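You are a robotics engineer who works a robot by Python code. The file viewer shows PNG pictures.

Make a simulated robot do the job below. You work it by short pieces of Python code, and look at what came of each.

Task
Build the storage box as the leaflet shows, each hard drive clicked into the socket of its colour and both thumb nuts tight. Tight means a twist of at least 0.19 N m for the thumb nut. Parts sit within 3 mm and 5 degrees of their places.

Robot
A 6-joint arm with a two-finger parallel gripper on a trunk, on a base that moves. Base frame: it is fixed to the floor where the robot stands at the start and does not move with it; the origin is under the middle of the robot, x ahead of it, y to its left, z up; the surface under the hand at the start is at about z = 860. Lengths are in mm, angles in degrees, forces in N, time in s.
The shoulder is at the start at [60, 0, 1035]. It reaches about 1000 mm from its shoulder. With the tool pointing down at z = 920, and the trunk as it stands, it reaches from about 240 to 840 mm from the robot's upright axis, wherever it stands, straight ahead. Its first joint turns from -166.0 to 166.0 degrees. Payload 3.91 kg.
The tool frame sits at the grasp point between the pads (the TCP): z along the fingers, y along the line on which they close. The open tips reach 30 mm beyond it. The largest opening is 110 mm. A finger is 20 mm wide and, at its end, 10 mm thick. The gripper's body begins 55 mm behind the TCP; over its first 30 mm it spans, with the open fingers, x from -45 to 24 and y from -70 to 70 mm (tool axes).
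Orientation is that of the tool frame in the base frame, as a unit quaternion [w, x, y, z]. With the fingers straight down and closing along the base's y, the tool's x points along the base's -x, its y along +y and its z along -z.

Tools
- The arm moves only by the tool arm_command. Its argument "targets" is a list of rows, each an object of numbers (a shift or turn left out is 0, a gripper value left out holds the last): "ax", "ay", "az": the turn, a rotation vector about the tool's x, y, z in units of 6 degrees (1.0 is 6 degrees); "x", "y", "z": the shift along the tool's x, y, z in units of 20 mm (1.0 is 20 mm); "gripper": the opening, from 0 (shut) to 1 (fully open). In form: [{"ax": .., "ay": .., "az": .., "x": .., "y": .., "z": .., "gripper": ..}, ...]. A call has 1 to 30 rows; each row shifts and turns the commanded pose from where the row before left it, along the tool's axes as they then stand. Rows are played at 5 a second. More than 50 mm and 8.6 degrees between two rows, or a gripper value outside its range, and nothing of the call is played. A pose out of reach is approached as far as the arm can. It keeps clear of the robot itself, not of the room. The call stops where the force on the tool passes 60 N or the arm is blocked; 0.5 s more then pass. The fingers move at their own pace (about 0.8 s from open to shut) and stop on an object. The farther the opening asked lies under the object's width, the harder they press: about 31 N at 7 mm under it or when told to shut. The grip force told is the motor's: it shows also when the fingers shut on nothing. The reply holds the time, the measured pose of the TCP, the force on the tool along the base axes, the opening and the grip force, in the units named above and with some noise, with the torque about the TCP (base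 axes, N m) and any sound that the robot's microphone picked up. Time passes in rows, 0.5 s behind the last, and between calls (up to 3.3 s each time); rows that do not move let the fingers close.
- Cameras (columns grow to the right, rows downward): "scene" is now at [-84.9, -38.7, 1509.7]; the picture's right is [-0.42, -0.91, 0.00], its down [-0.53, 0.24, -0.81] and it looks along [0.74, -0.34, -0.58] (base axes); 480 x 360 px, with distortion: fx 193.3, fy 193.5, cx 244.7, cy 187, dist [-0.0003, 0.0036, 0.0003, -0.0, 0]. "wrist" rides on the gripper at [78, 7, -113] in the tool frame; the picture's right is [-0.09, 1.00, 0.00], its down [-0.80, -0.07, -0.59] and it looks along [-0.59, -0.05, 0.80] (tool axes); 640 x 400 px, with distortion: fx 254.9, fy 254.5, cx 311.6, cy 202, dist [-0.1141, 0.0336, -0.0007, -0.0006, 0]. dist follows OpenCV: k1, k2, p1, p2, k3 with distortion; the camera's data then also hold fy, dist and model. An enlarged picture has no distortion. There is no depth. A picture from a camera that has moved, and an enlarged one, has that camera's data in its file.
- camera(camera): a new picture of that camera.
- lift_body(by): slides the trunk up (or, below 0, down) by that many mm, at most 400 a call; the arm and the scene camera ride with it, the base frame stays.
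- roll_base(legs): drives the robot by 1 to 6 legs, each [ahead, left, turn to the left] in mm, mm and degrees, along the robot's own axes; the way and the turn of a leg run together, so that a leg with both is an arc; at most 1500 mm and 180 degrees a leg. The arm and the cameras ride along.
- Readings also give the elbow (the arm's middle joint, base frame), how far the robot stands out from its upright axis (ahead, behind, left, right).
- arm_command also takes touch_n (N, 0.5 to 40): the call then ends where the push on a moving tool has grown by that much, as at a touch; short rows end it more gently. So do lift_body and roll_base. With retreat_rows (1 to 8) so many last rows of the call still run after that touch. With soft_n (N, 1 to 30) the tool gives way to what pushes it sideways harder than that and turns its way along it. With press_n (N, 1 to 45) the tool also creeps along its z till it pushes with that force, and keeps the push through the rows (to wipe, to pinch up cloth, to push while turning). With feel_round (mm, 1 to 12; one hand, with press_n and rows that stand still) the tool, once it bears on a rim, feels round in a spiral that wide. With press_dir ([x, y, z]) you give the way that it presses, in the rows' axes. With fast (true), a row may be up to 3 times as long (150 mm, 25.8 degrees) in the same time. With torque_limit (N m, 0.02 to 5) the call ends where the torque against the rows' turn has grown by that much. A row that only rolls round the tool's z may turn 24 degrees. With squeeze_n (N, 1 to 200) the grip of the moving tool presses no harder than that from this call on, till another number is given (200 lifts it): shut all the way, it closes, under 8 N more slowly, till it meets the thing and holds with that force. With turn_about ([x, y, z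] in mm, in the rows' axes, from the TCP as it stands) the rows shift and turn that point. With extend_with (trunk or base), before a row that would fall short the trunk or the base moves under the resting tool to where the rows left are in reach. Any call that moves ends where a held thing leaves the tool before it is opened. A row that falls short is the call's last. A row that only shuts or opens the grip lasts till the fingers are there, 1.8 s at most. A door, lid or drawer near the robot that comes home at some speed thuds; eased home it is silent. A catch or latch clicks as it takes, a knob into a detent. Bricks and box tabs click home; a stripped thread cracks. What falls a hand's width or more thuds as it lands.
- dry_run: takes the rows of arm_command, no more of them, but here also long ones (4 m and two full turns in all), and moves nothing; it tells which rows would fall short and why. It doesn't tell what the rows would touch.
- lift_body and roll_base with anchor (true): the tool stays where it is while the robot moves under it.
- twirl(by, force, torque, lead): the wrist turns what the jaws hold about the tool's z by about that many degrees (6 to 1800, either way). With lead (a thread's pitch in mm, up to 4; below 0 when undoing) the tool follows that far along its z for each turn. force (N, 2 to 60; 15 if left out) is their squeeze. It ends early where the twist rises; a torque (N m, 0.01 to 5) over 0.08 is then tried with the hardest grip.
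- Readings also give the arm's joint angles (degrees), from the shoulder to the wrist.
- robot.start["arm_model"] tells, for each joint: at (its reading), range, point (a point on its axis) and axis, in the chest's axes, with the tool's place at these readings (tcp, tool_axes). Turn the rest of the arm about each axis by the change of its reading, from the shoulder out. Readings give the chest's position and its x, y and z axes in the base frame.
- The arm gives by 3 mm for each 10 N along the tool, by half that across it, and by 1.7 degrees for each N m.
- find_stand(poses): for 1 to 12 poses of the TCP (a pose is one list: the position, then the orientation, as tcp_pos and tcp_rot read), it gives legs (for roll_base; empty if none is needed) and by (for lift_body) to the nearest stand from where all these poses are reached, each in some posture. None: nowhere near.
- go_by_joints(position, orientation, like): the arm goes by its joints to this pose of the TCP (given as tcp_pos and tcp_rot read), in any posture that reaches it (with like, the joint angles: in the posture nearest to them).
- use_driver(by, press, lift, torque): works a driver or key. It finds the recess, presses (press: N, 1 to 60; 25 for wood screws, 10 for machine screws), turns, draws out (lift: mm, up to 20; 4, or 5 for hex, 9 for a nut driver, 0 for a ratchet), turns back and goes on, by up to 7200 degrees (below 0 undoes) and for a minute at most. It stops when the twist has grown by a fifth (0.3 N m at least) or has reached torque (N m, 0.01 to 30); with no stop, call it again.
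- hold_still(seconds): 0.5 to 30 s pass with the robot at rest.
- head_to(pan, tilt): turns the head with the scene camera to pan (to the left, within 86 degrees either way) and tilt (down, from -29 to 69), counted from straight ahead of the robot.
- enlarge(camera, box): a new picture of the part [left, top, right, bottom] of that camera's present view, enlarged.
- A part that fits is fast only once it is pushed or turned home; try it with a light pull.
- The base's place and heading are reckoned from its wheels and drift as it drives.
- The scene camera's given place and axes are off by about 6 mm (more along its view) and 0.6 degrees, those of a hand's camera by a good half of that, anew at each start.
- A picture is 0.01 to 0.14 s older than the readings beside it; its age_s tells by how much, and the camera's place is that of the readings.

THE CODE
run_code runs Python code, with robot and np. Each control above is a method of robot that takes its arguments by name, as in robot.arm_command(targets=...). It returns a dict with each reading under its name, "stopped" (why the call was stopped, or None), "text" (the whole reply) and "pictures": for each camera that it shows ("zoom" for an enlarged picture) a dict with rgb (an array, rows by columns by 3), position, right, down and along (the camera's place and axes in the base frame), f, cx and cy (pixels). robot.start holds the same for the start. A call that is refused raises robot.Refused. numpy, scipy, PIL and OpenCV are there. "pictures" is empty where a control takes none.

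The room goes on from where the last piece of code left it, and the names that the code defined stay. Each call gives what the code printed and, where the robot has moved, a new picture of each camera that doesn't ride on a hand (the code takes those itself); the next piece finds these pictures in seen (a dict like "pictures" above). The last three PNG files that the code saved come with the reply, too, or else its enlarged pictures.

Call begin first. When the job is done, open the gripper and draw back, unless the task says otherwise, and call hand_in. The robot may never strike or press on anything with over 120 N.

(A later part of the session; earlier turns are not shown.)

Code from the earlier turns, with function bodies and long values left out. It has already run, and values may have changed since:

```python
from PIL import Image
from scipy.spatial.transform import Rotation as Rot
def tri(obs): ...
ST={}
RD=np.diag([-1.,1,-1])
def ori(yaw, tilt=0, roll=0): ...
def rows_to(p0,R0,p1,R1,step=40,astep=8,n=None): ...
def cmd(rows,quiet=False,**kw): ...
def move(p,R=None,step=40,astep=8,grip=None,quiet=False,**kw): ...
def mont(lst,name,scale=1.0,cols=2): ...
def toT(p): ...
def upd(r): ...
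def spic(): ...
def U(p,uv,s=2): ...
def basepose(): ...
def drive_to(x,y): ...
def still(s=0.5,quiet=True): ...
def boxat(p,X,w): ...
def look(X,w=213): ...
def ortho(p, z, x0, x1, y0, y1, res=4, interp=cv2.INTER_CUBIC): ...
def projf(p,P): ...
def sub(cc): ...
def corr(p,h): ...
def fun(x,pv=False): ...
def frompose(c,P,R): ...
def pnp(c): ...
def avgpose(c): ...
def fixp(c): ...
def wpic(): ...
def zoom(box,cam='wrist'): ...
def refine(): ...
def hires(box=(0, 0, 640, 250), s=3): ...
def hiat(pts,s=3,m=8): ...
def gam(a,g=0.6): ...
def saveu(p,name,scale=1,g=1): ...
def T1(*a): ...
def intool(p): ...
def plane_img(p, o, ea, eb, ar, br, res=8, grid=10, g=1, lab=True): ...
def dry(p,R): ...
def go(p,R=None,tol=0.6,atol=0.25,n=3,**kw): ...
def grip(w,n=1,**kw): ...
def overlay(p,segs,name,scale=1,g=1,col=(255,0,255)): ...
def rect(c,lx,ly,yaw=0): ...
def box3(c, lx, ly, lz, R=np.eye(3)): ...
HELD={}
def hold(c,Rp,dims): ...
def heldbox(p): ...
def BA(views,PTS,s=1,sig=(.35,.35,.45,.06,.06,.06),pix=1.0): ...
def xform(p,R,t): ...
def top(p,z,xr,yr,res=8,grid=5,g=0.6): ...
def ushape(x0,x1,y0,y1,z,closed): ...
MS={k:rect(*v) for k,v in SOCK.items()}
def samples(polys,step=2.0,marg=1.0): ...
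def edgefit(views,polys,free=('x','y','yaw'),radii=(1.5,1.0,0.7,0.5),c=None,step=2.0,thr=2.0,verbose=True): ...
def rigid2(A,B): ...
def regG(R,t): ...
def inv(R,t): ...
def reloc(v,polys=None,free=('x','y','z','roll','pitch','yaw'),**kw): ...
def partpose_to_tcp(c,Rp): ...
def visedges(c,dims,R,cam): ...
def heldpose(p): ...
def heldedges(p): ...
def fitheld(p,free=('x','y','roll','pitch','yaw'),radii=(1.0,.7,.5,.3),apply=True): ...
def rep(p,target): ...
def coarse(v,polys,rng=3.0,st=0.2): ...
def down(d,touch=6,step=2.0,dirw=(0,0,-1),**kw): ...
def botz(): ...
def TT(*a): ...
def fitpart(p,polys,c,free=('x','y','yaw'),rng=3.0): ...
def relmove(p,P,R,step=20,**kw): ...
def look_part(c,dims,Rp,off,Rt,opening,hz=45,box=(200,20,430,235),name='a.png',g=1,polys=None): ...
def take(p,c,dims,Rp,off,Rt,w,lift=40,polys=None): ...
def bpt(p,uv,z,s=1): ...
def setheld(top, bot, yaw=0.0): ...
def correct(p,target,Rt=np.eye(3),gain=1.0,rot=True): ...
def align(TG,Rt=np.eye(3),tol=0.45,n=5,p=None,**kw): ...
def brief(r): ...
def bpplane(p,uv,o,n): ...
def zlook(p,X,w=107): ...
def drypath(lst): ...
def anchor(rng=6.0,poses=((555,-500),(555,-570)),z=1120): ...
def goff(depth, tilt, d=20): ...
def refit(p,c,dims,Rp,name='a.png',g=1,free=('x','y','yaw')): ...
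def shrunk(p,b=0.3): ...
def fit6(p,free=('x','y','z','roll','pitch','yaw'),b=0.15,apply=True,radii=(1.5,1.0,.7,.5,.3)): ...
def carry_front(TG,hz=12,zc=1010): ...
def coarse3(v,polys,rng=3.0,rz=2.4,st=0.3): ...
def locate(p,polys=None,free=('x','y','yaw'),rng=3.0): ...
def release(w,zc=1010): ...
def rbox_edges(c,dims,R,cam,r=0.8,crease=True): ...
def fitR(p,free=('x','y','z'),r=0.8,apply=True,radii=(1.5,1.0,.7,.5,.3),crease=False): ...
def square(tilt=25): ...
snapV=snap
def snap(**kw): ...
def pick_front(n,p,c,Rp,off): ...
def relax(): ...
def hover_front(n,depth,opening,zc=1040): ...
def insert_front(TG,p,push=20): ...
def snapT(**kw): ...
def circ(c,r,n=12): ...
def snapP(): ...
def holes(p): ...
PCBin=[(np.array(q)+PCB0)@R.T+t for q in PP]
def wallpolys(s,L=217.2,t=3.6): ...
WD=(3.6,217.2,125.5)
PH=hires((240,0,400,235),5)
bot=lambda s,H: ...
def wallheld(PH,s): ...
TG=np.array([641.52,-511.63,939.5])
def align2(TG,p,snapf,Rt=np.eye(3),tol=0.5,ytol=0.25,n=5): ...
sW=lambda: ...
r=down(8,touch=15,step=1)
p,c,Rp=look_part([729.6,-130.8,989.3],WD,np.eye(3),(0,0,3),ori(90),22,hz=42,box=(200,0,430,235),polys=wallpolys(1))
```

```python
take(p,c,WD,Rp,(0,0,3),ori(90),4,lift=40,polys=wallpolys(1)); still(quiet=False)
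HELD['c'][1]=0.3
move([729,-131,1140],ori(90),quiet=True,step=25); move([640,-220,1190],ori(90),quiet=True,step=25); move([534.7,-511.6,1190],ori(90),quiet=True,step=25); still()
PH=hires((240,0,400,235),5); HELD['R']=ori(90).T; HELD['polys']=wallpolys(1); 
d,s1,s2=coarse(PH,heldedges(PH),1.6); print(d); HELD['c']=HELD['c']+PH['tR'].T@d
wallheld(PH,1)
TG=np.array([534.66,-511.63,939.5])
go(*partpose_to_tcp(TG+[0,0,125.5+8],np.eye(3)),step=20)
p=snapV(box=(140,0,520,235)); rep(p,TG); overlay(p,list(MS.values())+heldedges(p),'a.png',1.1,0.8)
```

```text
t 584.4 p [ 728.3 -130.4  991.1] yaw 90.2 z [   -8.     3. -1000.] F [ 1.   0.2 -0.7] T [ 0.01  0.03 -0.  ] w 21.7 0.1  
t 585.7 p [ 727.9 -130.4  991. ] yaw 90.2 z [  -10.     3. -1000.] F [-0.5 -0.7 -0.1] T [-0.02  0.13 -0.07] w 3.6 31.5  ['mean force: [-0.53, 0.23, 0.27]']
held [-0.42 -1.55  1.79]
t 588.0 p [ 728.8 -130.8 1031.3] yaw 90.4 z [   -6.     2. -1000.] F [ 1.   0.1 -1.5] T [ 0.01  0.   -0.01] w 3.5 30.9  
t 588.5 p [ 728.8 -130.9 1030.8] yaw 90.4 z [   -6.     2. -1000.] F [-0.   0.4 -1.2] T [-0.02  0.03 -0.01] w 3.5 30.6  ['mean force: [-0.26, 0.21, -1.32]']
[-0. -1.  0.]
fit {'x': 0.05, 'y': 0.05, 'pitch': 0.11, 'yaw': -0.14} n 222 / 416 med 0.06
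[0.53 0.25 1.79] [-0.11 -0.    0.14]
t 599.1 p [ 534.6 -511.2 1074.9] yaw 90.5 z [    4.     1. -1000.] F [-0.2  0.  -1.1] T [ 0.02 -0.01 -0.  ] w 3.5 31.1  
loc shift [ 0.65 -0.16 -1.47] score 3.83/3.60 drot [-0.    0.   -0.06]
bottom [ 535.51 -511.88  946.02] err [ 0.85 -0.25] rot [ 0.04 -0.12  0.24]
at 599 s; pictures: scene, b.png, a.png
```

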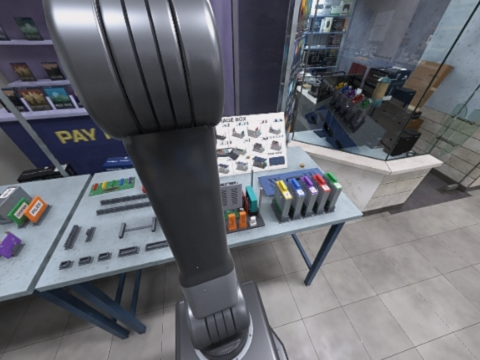

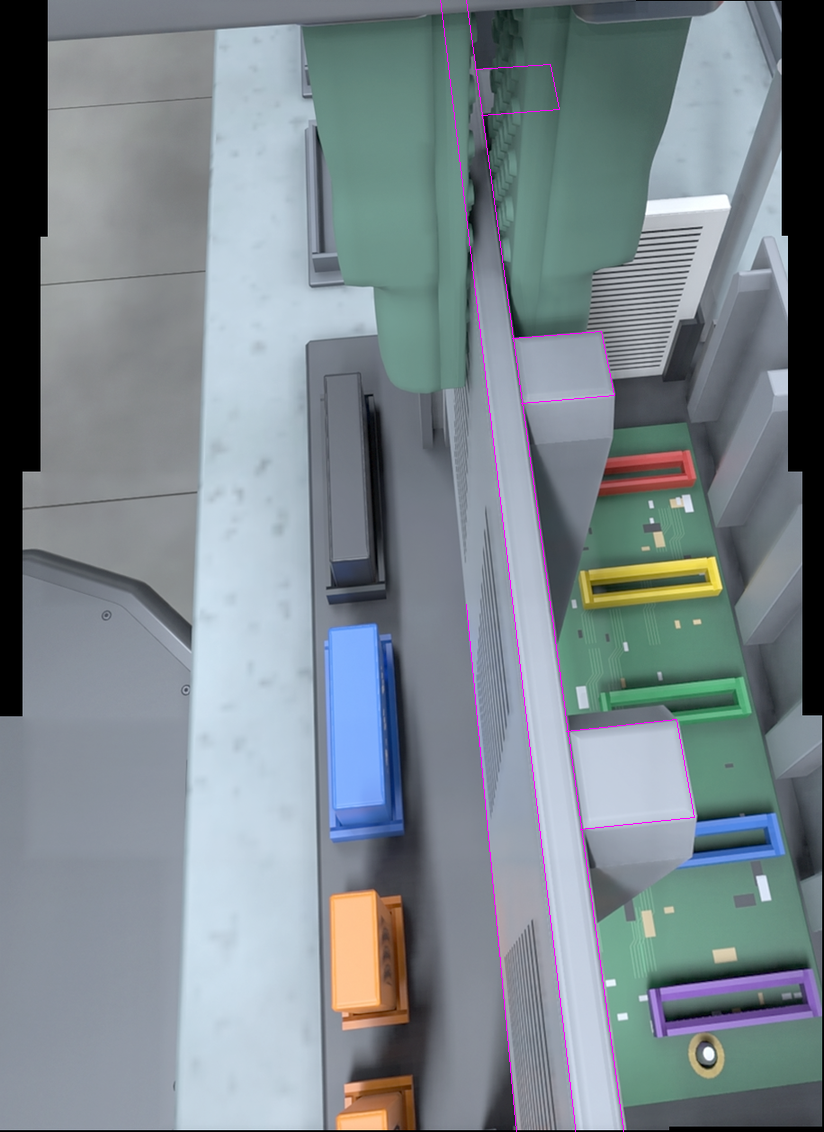

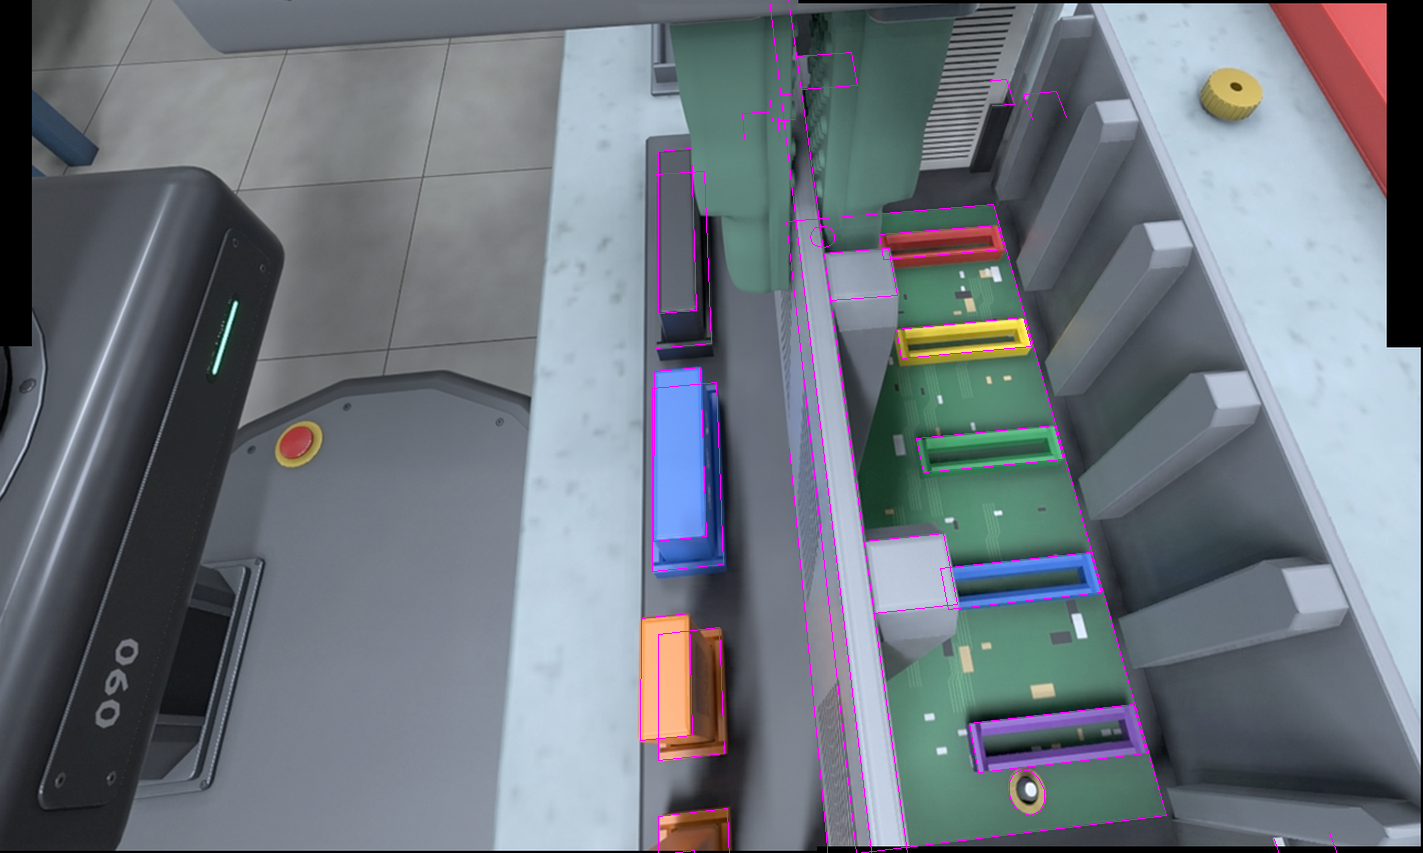

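```python
sW=lambda: snapV(box=(200,0,520,235))
p=align2(TG,p,sW)
r=down(18,touch=5,step=1.5); print(botz())
if not r['stopped']:
    r=down(57,touch=8,step=2); print(botz())
p=sW(); rep(p,TG); overlay(p,list(MS.values())+heldedges(p),'a.png',1.0,0.8)
```

```text
loc shift [ 0.84  0.23 -0.65] score 3.80/3.54 drot [-0.    0.   -0.17]
bottom [ 534.48 -511.28  939.89] err [-0.18  0.35] rot [ 0.04 -0.22 -0.33]
loc shift [ 1.26 -0.88 -0.4 ] score 3.76/3.62 drot [ 0.    0.   -0.17]
bottom [ 534.71 -512.29  939.04] err [ 0.05 -0.66] rot [ 0.14 -0.22 -0.3 ]
loc shift [ 1.44 -0.95 -0.46] score 3.85/3.64 drot [ 0.    0.   -0.16]
bottom [ 535.15 -511.63  939.43] err [0.49 0.  ] rot [ 0.11 -0.1   0.22]
t 603.5 p [ 534.7 -511.7 1050.7] yaw 90.4 z [    6.     1. -1000.] F [-0.8  0.1 -1.6] T [ 0.    0.06 -0.03] w 3.8 31.0  
[ 534.58 -511.68  923.06]
t 609.7 p [ 533.  -511.5  998.8] yaw 90.4 z [    4.     2. -1000.] F [-0.7  0.2 -1. ] T [ 0.02  0.08 -0.09] w 3.8 30.9 stopped in row 28: the force on the tool changed by as much as was ask 
[ 533.49 -511.03  871.8 ]
loc shift [ 1.57 -0.75 -0.98] score 3.78/3.41 drot [-0.    0.    0.07]
bottom [ 535.3  -511.41  870.97] err [0.64 0.22] rot [ 0.12 -0.06  0.27]
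at 610 s; pictures: scene, a.png
```

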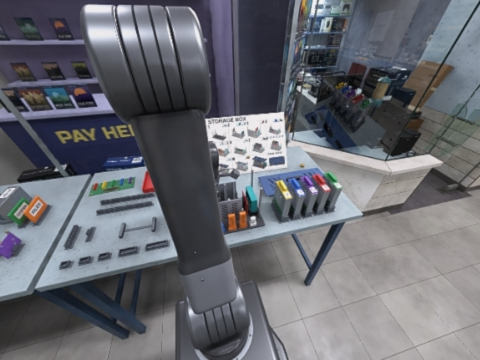

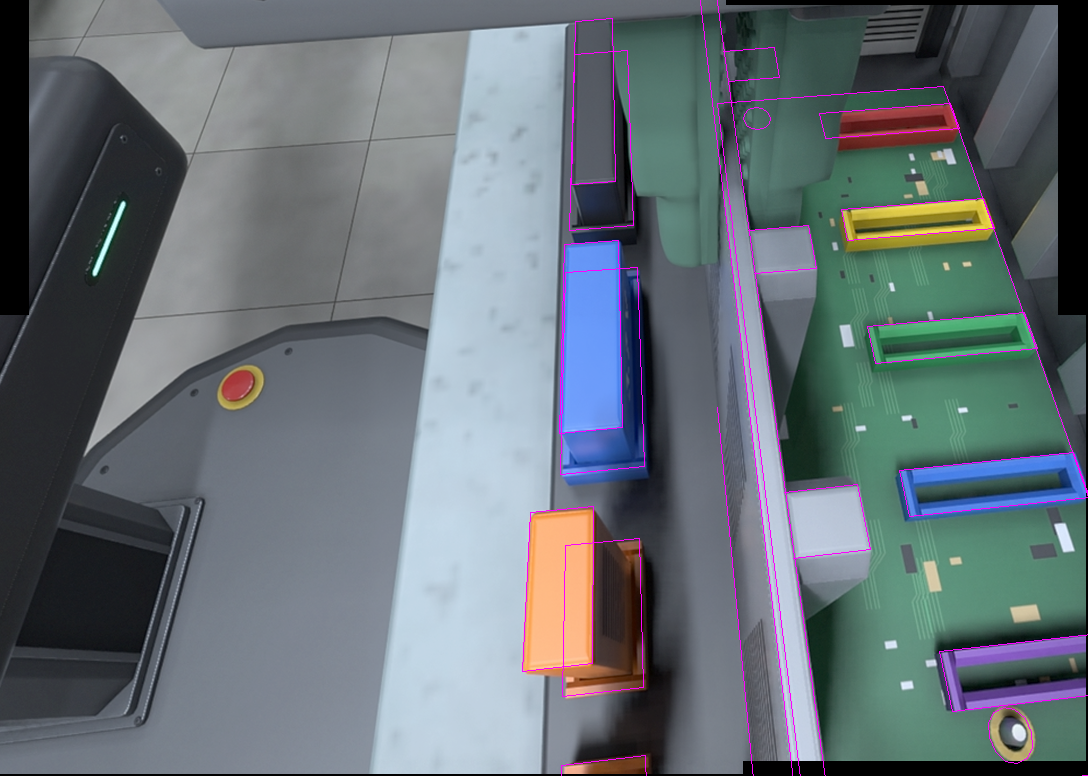

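```python
r=down(8,touch=15,step=1); print(botz()); relax()
grip(18,n=2); down(40,touch=6,step=5,dirw=(0,0,1)); move([535,-511,1130],ori(90),quiet=True); move([600,-511,1130],ori(90),quiet=True,grip=110); still()
C1=snapV(box=(140,0,520,235)); 
move([640,-511,1140],ori(0),quiet=True); still(); C2=snapV(box=(100,0,540,235))
WIN={}
for n,s,c0 in (('f',1,[534.66,-511.63,997]),('b',-1,[641.52,-511.63,997])):
    pl=[np.array(q)+c0 for q in wallpolys(s)]; R,t,x=edgefit([C1,C2],pl,('x','y','z','yaw'),c=c0,radii=(1.5,1,.7,.5,.3)); WIN[n]=[q@R.T+t for q in pl]
overlay(C2,WIN['f']+WIN['b']+PCBin,'a.png',1,0.8)
DB=[[470,-760,860],[470,-1100,860],[600,-760,1030],[600,-1100,1030],[470,-760,1030],[470,-1100,1030]]
move([520,-930,1150],ori(0),quiet=True); still(); D1=hiat(DB,3); saveu(D1,'b.png',1)
move([540,-850,1150],ori(-90),quiet=True); still(); D2=hiat(DB,3); saveu(D2,'c.png',1)
```

```text
t 611.6 p [ 533.2 -511.3  998.7] yaw 90.5 z [    1.     2. -1000.] F [-1.4 -0.2  1.1] T [-0.08  0.11 -0.1 ] w 3.8 30.2 stopped in row 7: the force on the tool changed by as much as was aske 
[ 533.44 -510.98  871.74]
t 612.6 p [ 532.8 -511.   998.4] yaw 90.5 z [    1.     2. -1000.] F [-0.2  0.4 -0.6] T [0.01 0.   0.03] w 19.1 0.0  ['mean force: [-0.14, -0.32, 0.43]']
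t 614.6 p [ 533.8 -512.  1040. ] yaw 90.5 z [    1.     2. -1000.] F [-0.   0.5  0.5] T [0.01 0.01 0.02] w 19.1 0.1  
loc shift [ 1.21 -1.06 -1.22] score 4.06/3.89 drot [ 0.    0.   -0.05]
loc shift [ 0.19 -0.53 -0.24] score 4.47/4.15 drot [ 0.    0.   -0.09]
fit {'x': 0.6, 'y': -0.0, 'z': -0.47, 'yaw': 0.11} n 260 / 544 med 0.07
fit {'x': -0.99, 'y': 0.13, 'z': -0.39, 'yaw': -0.05} n 455 / 544 med 0.07
at 628 s; pictures: scene, a.png, b.png, c.png
```

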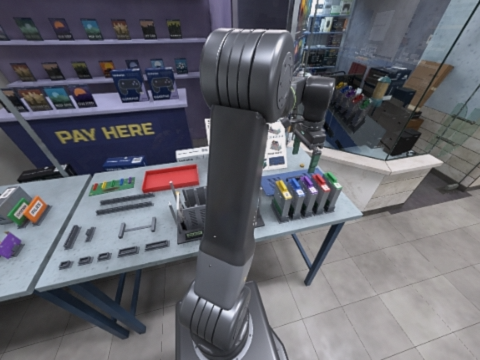

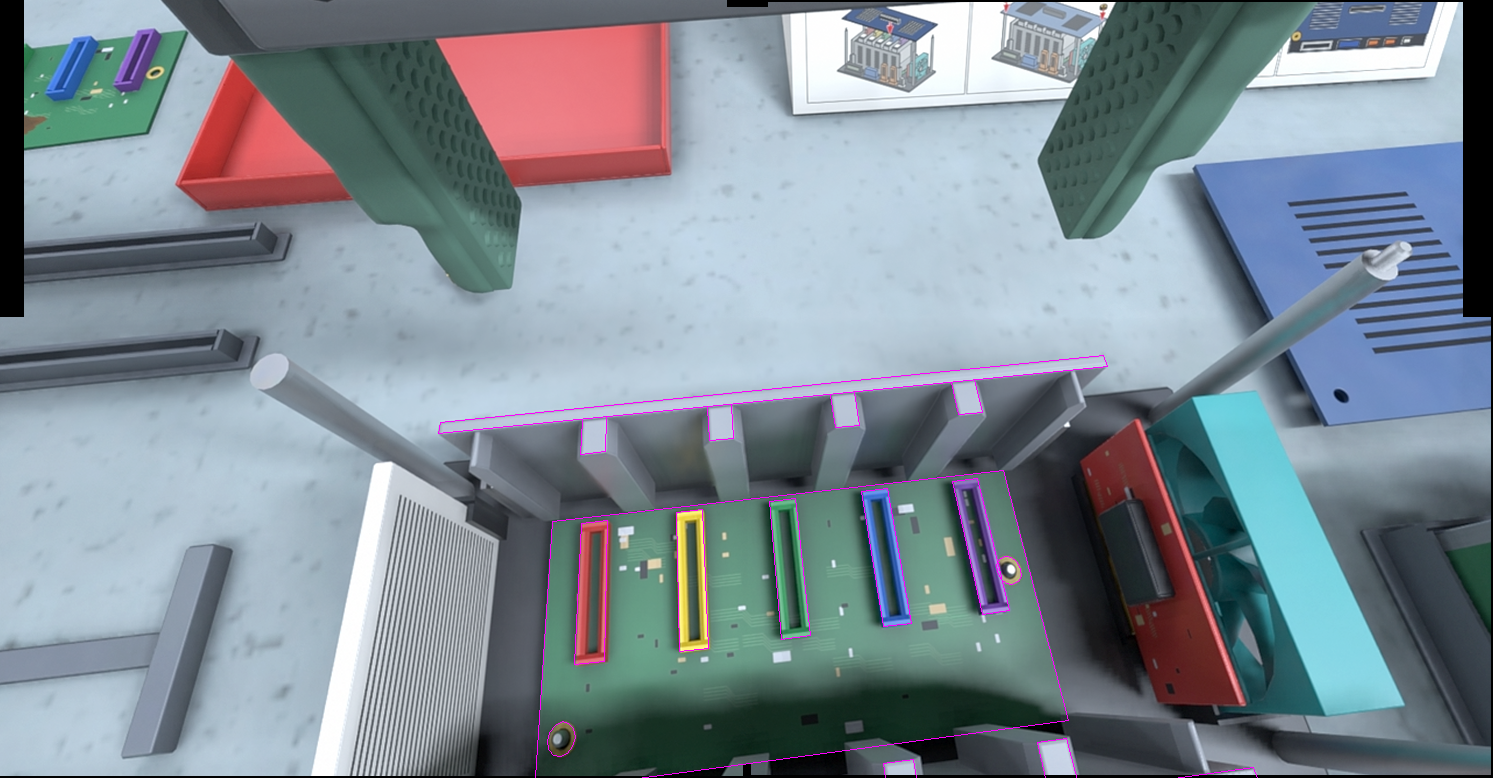

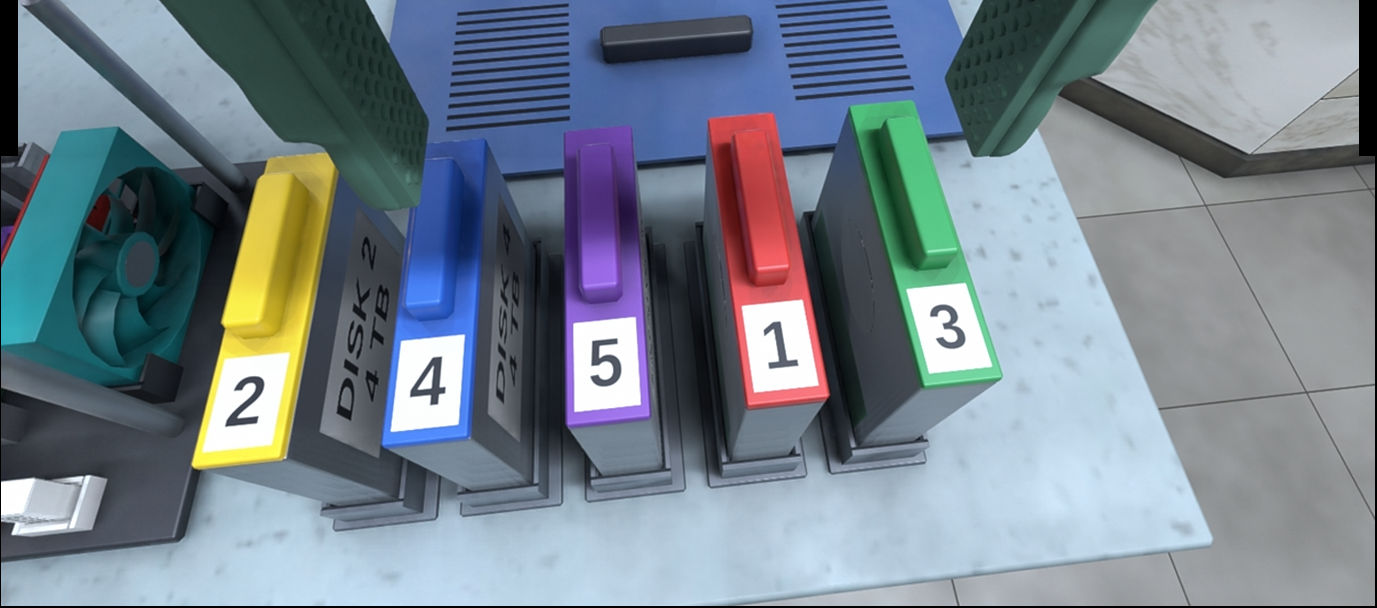

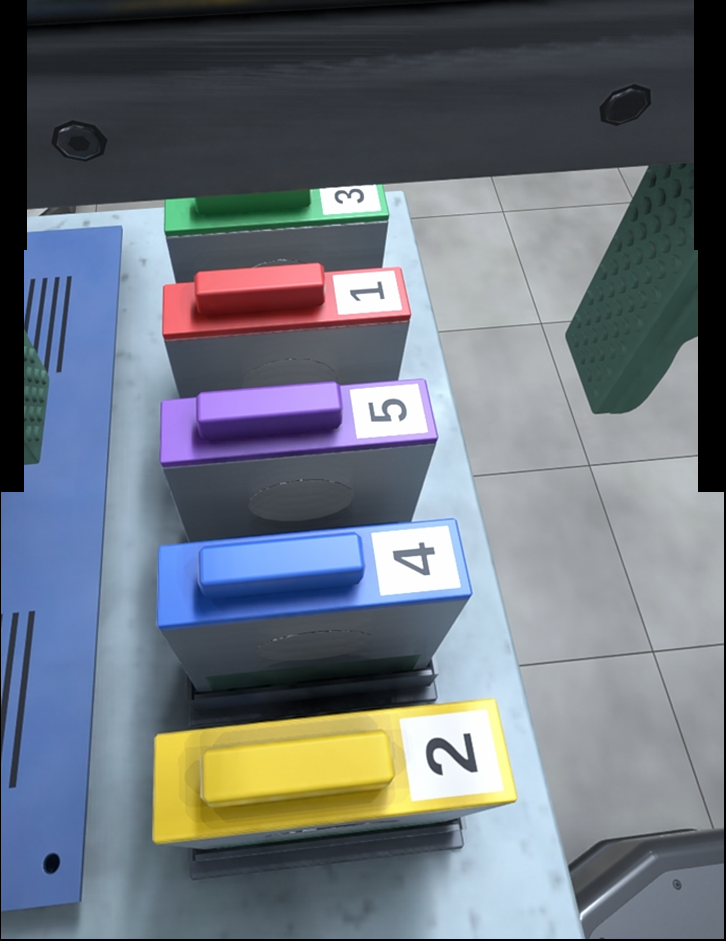

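```python
for n,(a,b) in dict(y=([(193,468),(286,459),(330,153),(268,157)],[(516,800),(496,701),(154,735),(152,843)]),
  p=([(567,426),(651,419),(632,127),(564,132)],[(437,439),(425,380),(160,403),(162,463)]),
  r=([(748,406),(829,398),(774,113),(709,118)],[(409,316),(401,268),(163,286),(164,335)]),
  ytab=([(221,324),(263,320),(294,172),(260,174)],[(393,783),(390,731),(201,746),(203,801)])).items():
    P=np.array([tri([U(D1,u,1),U(D2,v,1)])[0] for u,v in zip(a,b)])
    print(n,P.mean(0),'w',np.linalg.norm(P[0]-P[1]),np.linalg.norm(P[2]-P[3]),'l',np.linalg.norm(P[1]-P[2]),np.linalg.norm(P[0]-P[3]),P[:,2])
mont([top(D1,1009,(470,600),(-760,-1090),4.5,10,0.9),top(D2,1009,(470,600),(-760,-1090),4.5,10,0.9)],'a.png',1,1)
```

```text
y [ 538.08 -791.11 1004.2 ] w 25.473965994778496 24.710681228170838 l 100.62933079309796 101.2074403785389 [1003.54 1000.99 1007.46 1004.8 ]
p [ 538.61 -901.49 1003.17] w 25.40131090757038 26.072742185355967 l 102.14085903066987 100.16271655652153 [1003.63 1002.6  1001.64 1004.82]
r [ 538.81 -956.69 1003.32] w 24.911775525890384 25.68996852069056 l 101.69145068988705 100.3007864960191 [1002.78 1003.33 1002.84 1004.34]
ytab [ 548.45 -791.61 1020.37] w 12.288224960603719 12.084740159022415 l 50.569886287952905 50.10938044181259 [1020.01 1020.11 1020.89 1020.46]
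at 628 s; pictures: a.png
```

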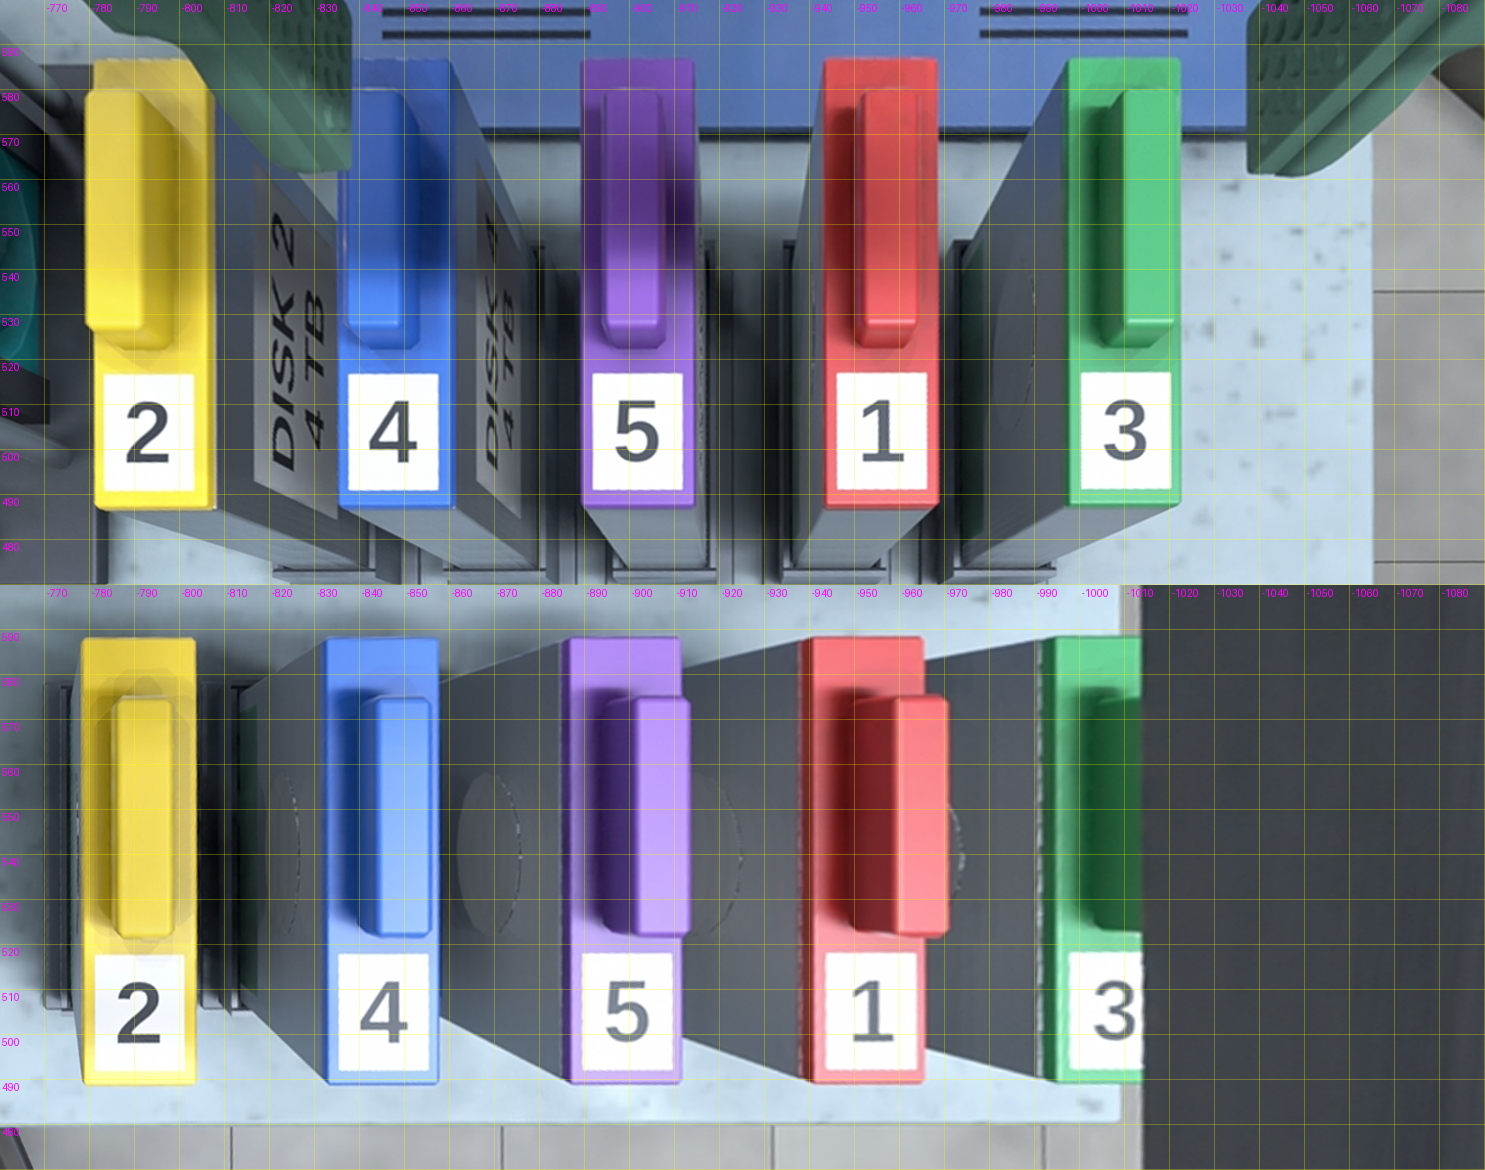

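```python
def dpolys(L=101.4,Wd=25.8): return [rect((0,0,0),L,Wd),rect((0,0,0),L,Wd)[:1]*0+rect((-34.3,0,0),26.4,20.6)]
DC={}
for n,y in zip(('yellow','blue','purple','red','green'),(-791.2,-846.3,-901.4,-956.5,-1011.6)):
    c0=np.array([538.4,y,1003.5]); R,t,x=edgefit([D1,D2],[np.array(q)+c0 for q in dpolys()],('x','y','z'),c=c0,radii=(1.5,1,.7,.5)); DC[n]=c0+x[:3]
print(DC)
move([545,-800,1090],ori(-90),quiet=True); still(); D3=hiat([[480,-775,1003],[595,-775,1003],[480,-865,1003],[595,-865,1003]],5)
move([588,-511,1130],ori(-90),quiet=True); move([588,-470,1090],ori(-90),quiet=True); still(); C3=snapV(box=(140,0,500,235),s=4)
mont([top(D3,1003.5,(480,595),(-775,-865),8,5,0.9),top(C3,996.6,(525,650),(-400,-500),8,5,0.9)],'a.png',1,2)
```

```text
fit {'x': -0.01, 'y': -0.1, 'z': 1.44} n 284 / 340 med 0.13
fit {'x': 0.05, 'y': 0.08, 'z': 1.07} n 265 / 340 med 0.14
fit {'x': 0.27, 'y': -0.04, 'z': 1.49} n 264 / 340 med 0.11
fit {'x': 0.29, 'y': 0.0, 'z': 1.28} n 282 / 340 med 0.12
fit {'x': 0.39, 'y': -0.27, 'z': 0.66} n 248 / 340 med 0.15
{'yellow': array([ 538.39, -791.3 , 1004.94]), 'blue': array([ 538.45, -846.22, 1004.57]), 'purple': array([ 538.67, -901.44, 1004.99]), 'red': array([ 538.69, -956.5 , 1004.78]), 'green': array([  538.79, -1011.87,  1004.16])}
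loc shift [ 1.14 -1.2  -1.74] score 3.83/3.48 drot [ 0.   -0.   -0.07]
at 633 s; pictures: scene, a.png
```

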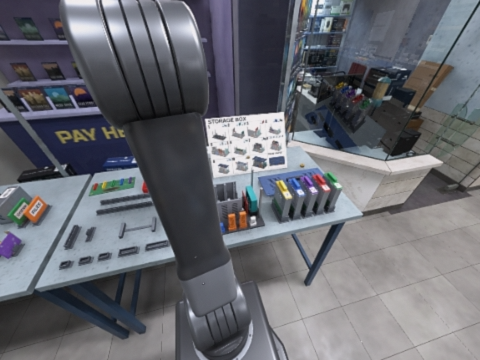

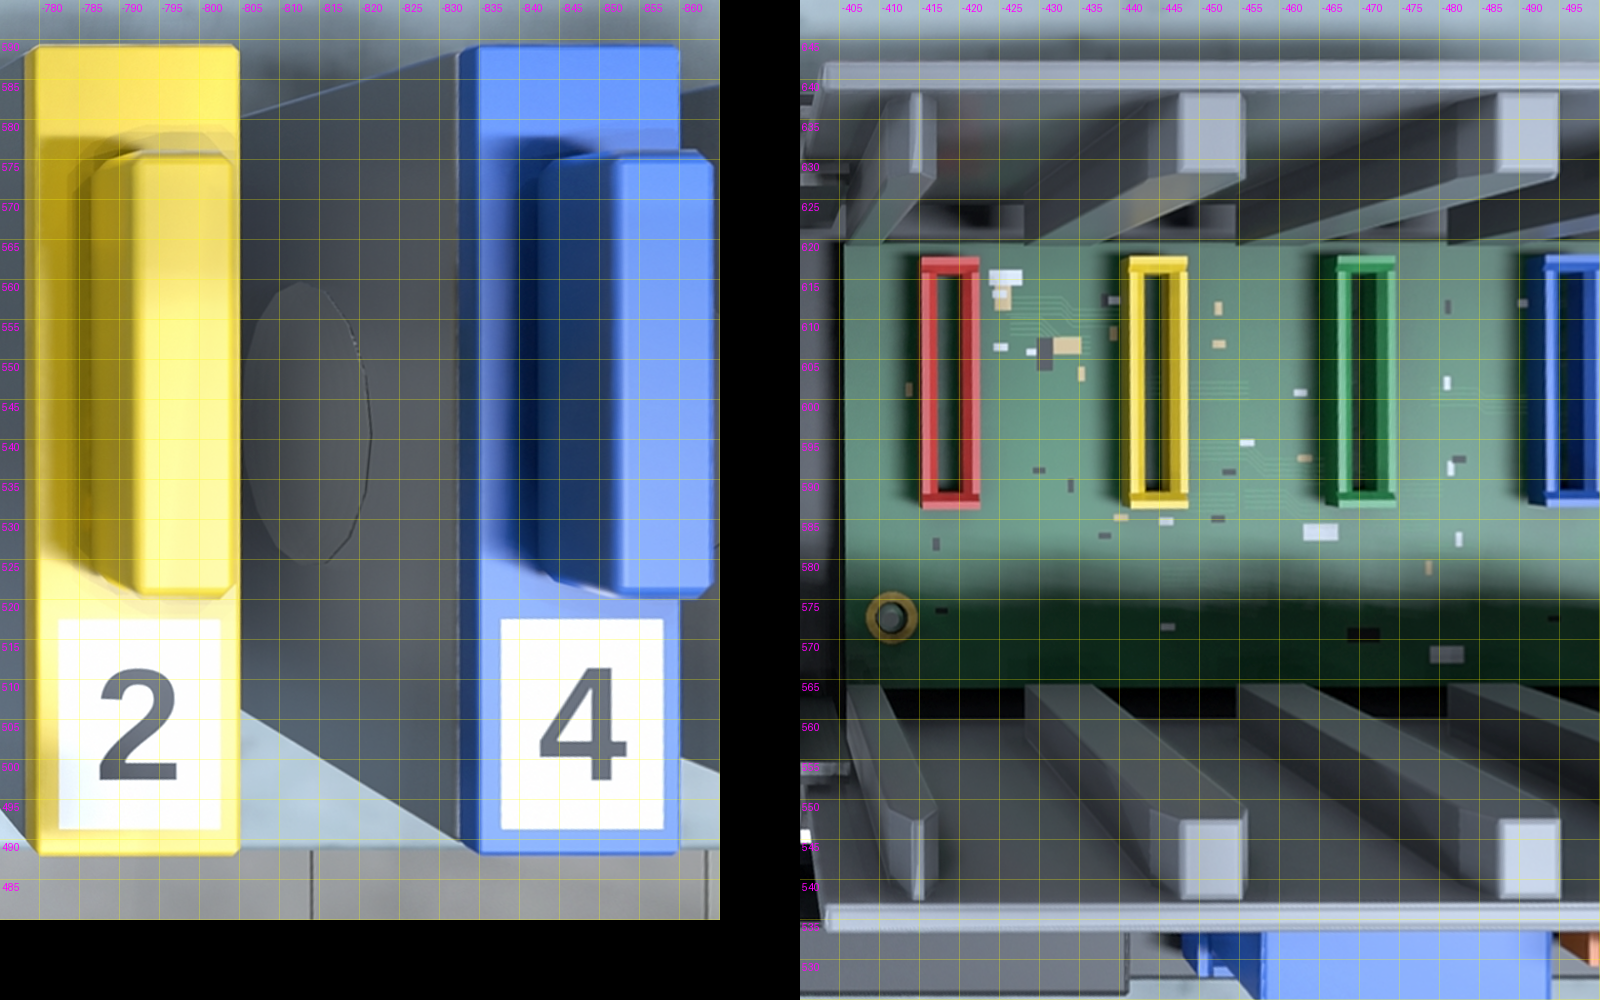

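```python
for n in ('f','b'):
    R,t,x=edgefit([C1,C2,C3],WIN[n],('x','y','z','yaw'),radii=(.6,.4,.3)); WIN[n]=[q@R.T+t for q in WIN[n]]; print(WIN[n][0][:4].mean(0))
move([560,-700,1130],ori(0),quiet=True,grip=30)
upd(robot.lift_body(by=60)); print(ST['r']['chest position'])
DD=(101,26,140.5)
DP=[rect((0,0,0),100.6,25.4),rect((-34.3,0,0),26.3,20.2)]
def hover_drive(n):
    c0=np.array([538.6,DC[n][1],1004.3]); move([541,c0[1],1130],ori(0),quiet=True,grip=30)
    return look_part(c0,DD,np.eye(3),(3,0,31.5),ori(0),30,hz=30,box=(220,0,410,235),polys=DP)
p,c,Rp=hover_drive('purple')
drypath([([541,-1011,1130],ori(0)),([541,-1011,1240],ori(0)),([591,-431,1240],ori(0))])
```

```text
fit {'x': 0.13, 'y': -0.03, 'z': 0.15, 'yaw': -0.02} n 485 / 816 med 0.06
[ 535.4  -511.66  996.68]
fit {'x': 0.02, 'y': 0.01, 'z': -0.03, 'yaw': -0.0} n 690 / 816 med 0.08
[ 640.55 -511.49  996.58]
[18.3, -485.0, 1112.2]
t 642.2 p [ 540.5 -901.6 1064.6] yaw -0.2 z [    3.     4. -1000.] F [ 1.   0.1 -0.1] T [-0.   -0.03  0.01] w 30.1 0.1  
fit {'x': -0.22, 'y': -0.2, 'yaw': 0.32} n 204 / 226 med 0.08
coarse [-0.8  0.2  0. ] 5.16 4.45
part [ 537.58 -901.44 1004.3 ] [0.   0.   0.32]
every row is in reach
at 642 s; pictures: scene, a.png
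```

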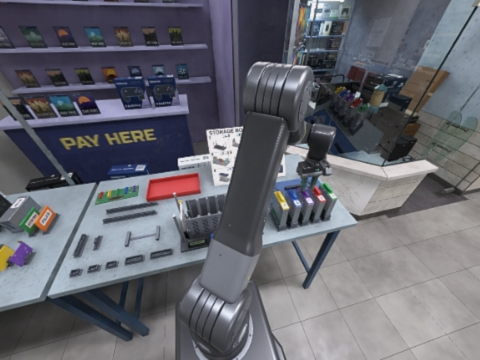

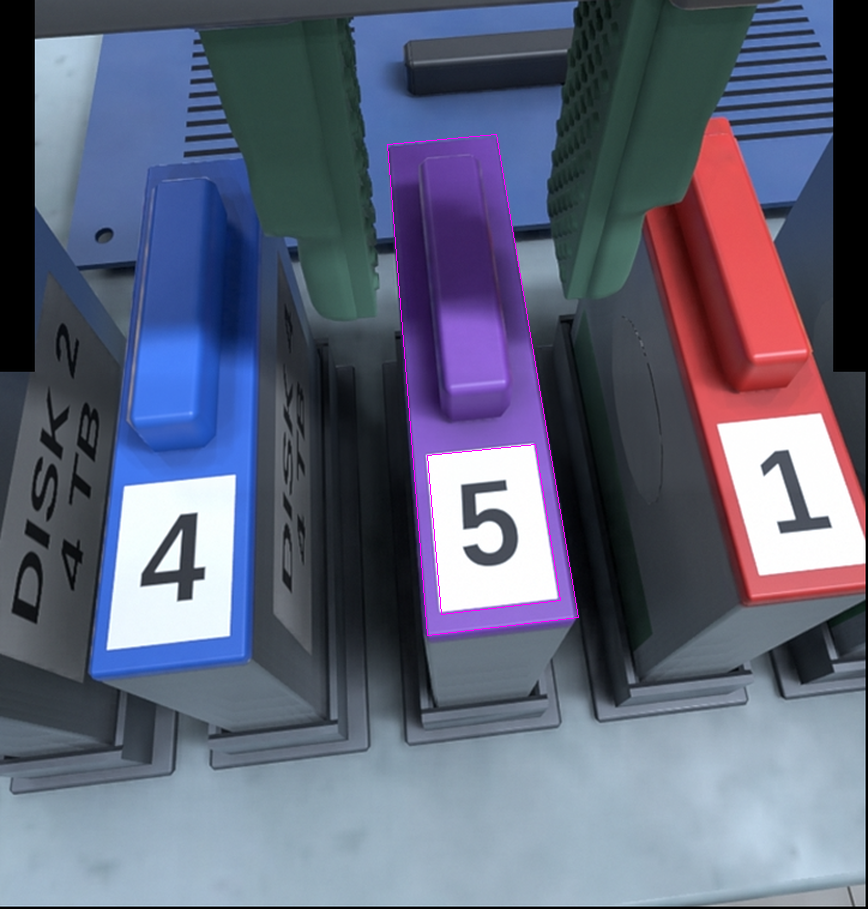

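```python
take(p,c,DD,Rp,(3,0,31.5),ori(0),13,lift=50,polys=DP); still(quiet=False)
move(ST['p']+[0,0,150],step=20,quiet=True); still(quiet=False)
PH=hires((240,0,400,235),5); overlay(PH,heldedges(PH)+visedges(heldpose(PH)[0],(101,26,133),heldpose(PH)[1],PH['position']),'a.png',1,0.7)
upd(robot.head_to(pan=-38,tilt=40)); refine()
S=spic(); u,v=projf(S,ST['p']+[0,0,-100])[0]; print(u,v); SZ=zoom([u-44,v-33,u+44,v+33],'scene'); Image.fromarray(gam(SZ['rgb'],0.7)).resize((1200,900),Image.LANCZOS).save('b.png')
```

```text
t 643.8 p [ 542.9 -902.6 1035.9] yaw 0.3 z [   -1.    -6. -1000.] F [-0.6  0.2  0.4] T [ 0.05 -0.01 -0.02] w 30.1 0.1  
t 645.4 p [ 543.3 -902.3 1036.1] yaw 0.3 z [   -2.    -2. -1000.] F [ 0.3 -1.1  0.4] T [ 0.01 -0.02 -0.  ] w 12.9 31.1  ['mean force: [-0.14, 0.11, 0.2]']
held [ 5.3   0.1  31.76]
t 648.3 p [ 543.2 -901.3 1086.3] yaw 0.3 z [   -2.    -2. -1000.] F [ 0.   0.6 -5.8] T [-0.   -0.02  0.  ] w 12.9 30.6  
t 648.8 p [ 543.7 -901.3 1086.6] yaw 0.3 z [   -2.    -2. -1000.] F [ 0.2  0.8 -6.3] T [ 0.   -0.   -0.02] w 12.9 30.4  ['mean force: [-0.34, -0.12, -5.97]']
t 651.3 p [ 542.6 -899.5 1235.8] yaw 0.3 z [   -2.    -2. -1000.] F [-0.1 -0.  -5.9] T [-0.02 -0.05  0.03] w 12.9 31.1  ['mean force: [-0.07, -0.14, -5.78]']
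238.4463737514465 169.62488209753906
at 653 s; pictures: scene, a.png, b.png
```

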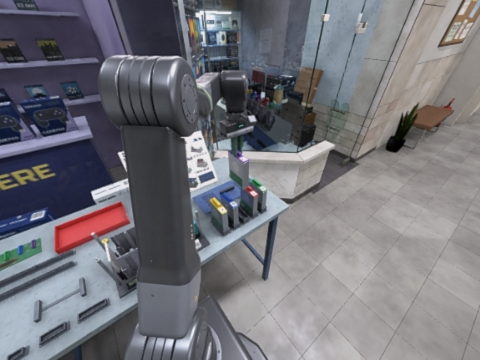

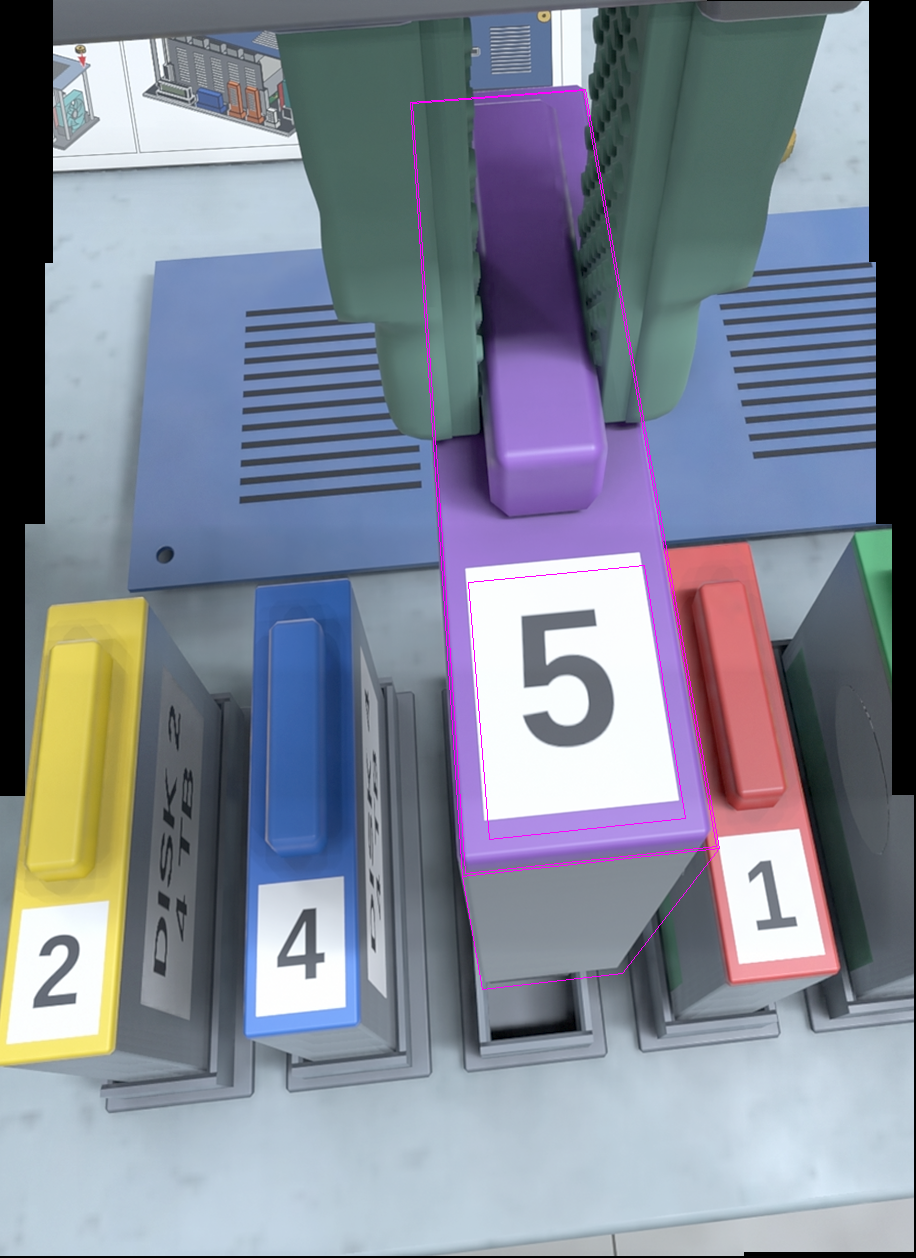

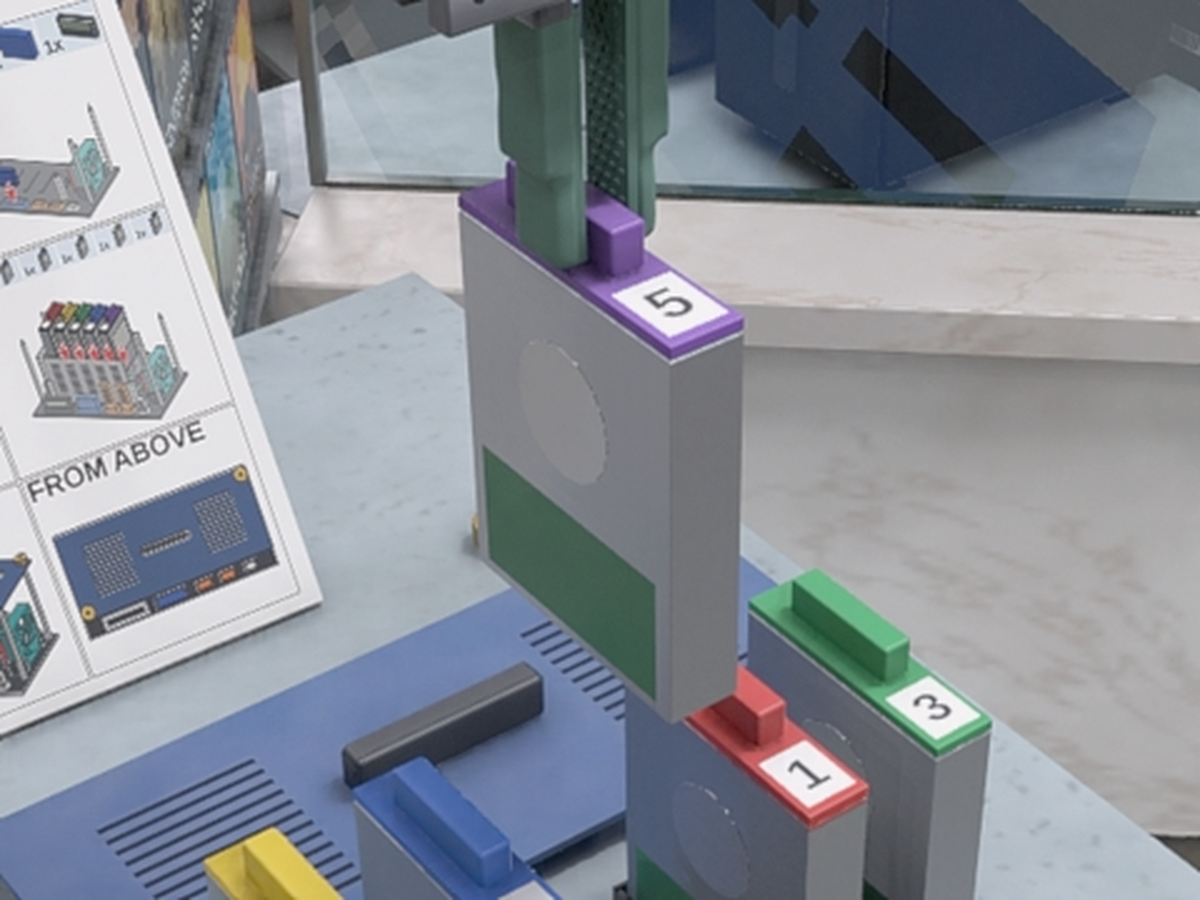

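```python
sc=1200/SZ['rgb'].shape[1]
for uv in [(670,346),(670,724),(743,318),(736,694),(459,197),(480,556)]:
    X=bpplane(SZ,((uv[0]+.5)/sc-.5,(uv[1]+.5)/sc-.5),ST['p']+ST['R'][:,1]*(13 if uv[0]<700 else -13),ST['R'][:,1]); print(ST['R'].T@(X-ST['p']))
HELD['R']=RD.copy(); d,s1,s2=coarse3(PH,heldedges(PH)); print(d); HELD['c']=HELD['c']+PH['tR'].T@d
fitheld(PH,('x','y','z','yaw'),radii=(.7,.5,.3)); print(HELD['c'])
for H in (130,133,136):
    print(H,bpt(PH,(485,983),HELD['c'][2]+H),bpt(PH,(617,970),HELD['c'][2]+H))
overlay(PH,heldedges(PH),'a.png',1,0.7)
```

```text
[50.93 13.   33.28]
[ 49.48  13.   165.73]
[ 48.92 -13.    35.67]
[ 47.96 -13.   168.59]
[-49.18  13.    34.24]
[-50.83  13.   164.18]
[ 1.8  0.3 -0.6]
fit {'x': 0.0, 'y': -0.21, 'z': 0.23, 'yaw': -0.25} n 168 / 226 med 0.06
[ 3.5   0.18 32.12]
130 [ 54.8   12.64 162.12] [ 55.1  -11.55 162.12]
133 [ 54.57  12.67 165.12] [ 54.87 -11.8  165.12]
136 [ 54.34  12.69 168.12] [ 54.64 -12.04 168.12]
at 653 s; pictures: a.png
```

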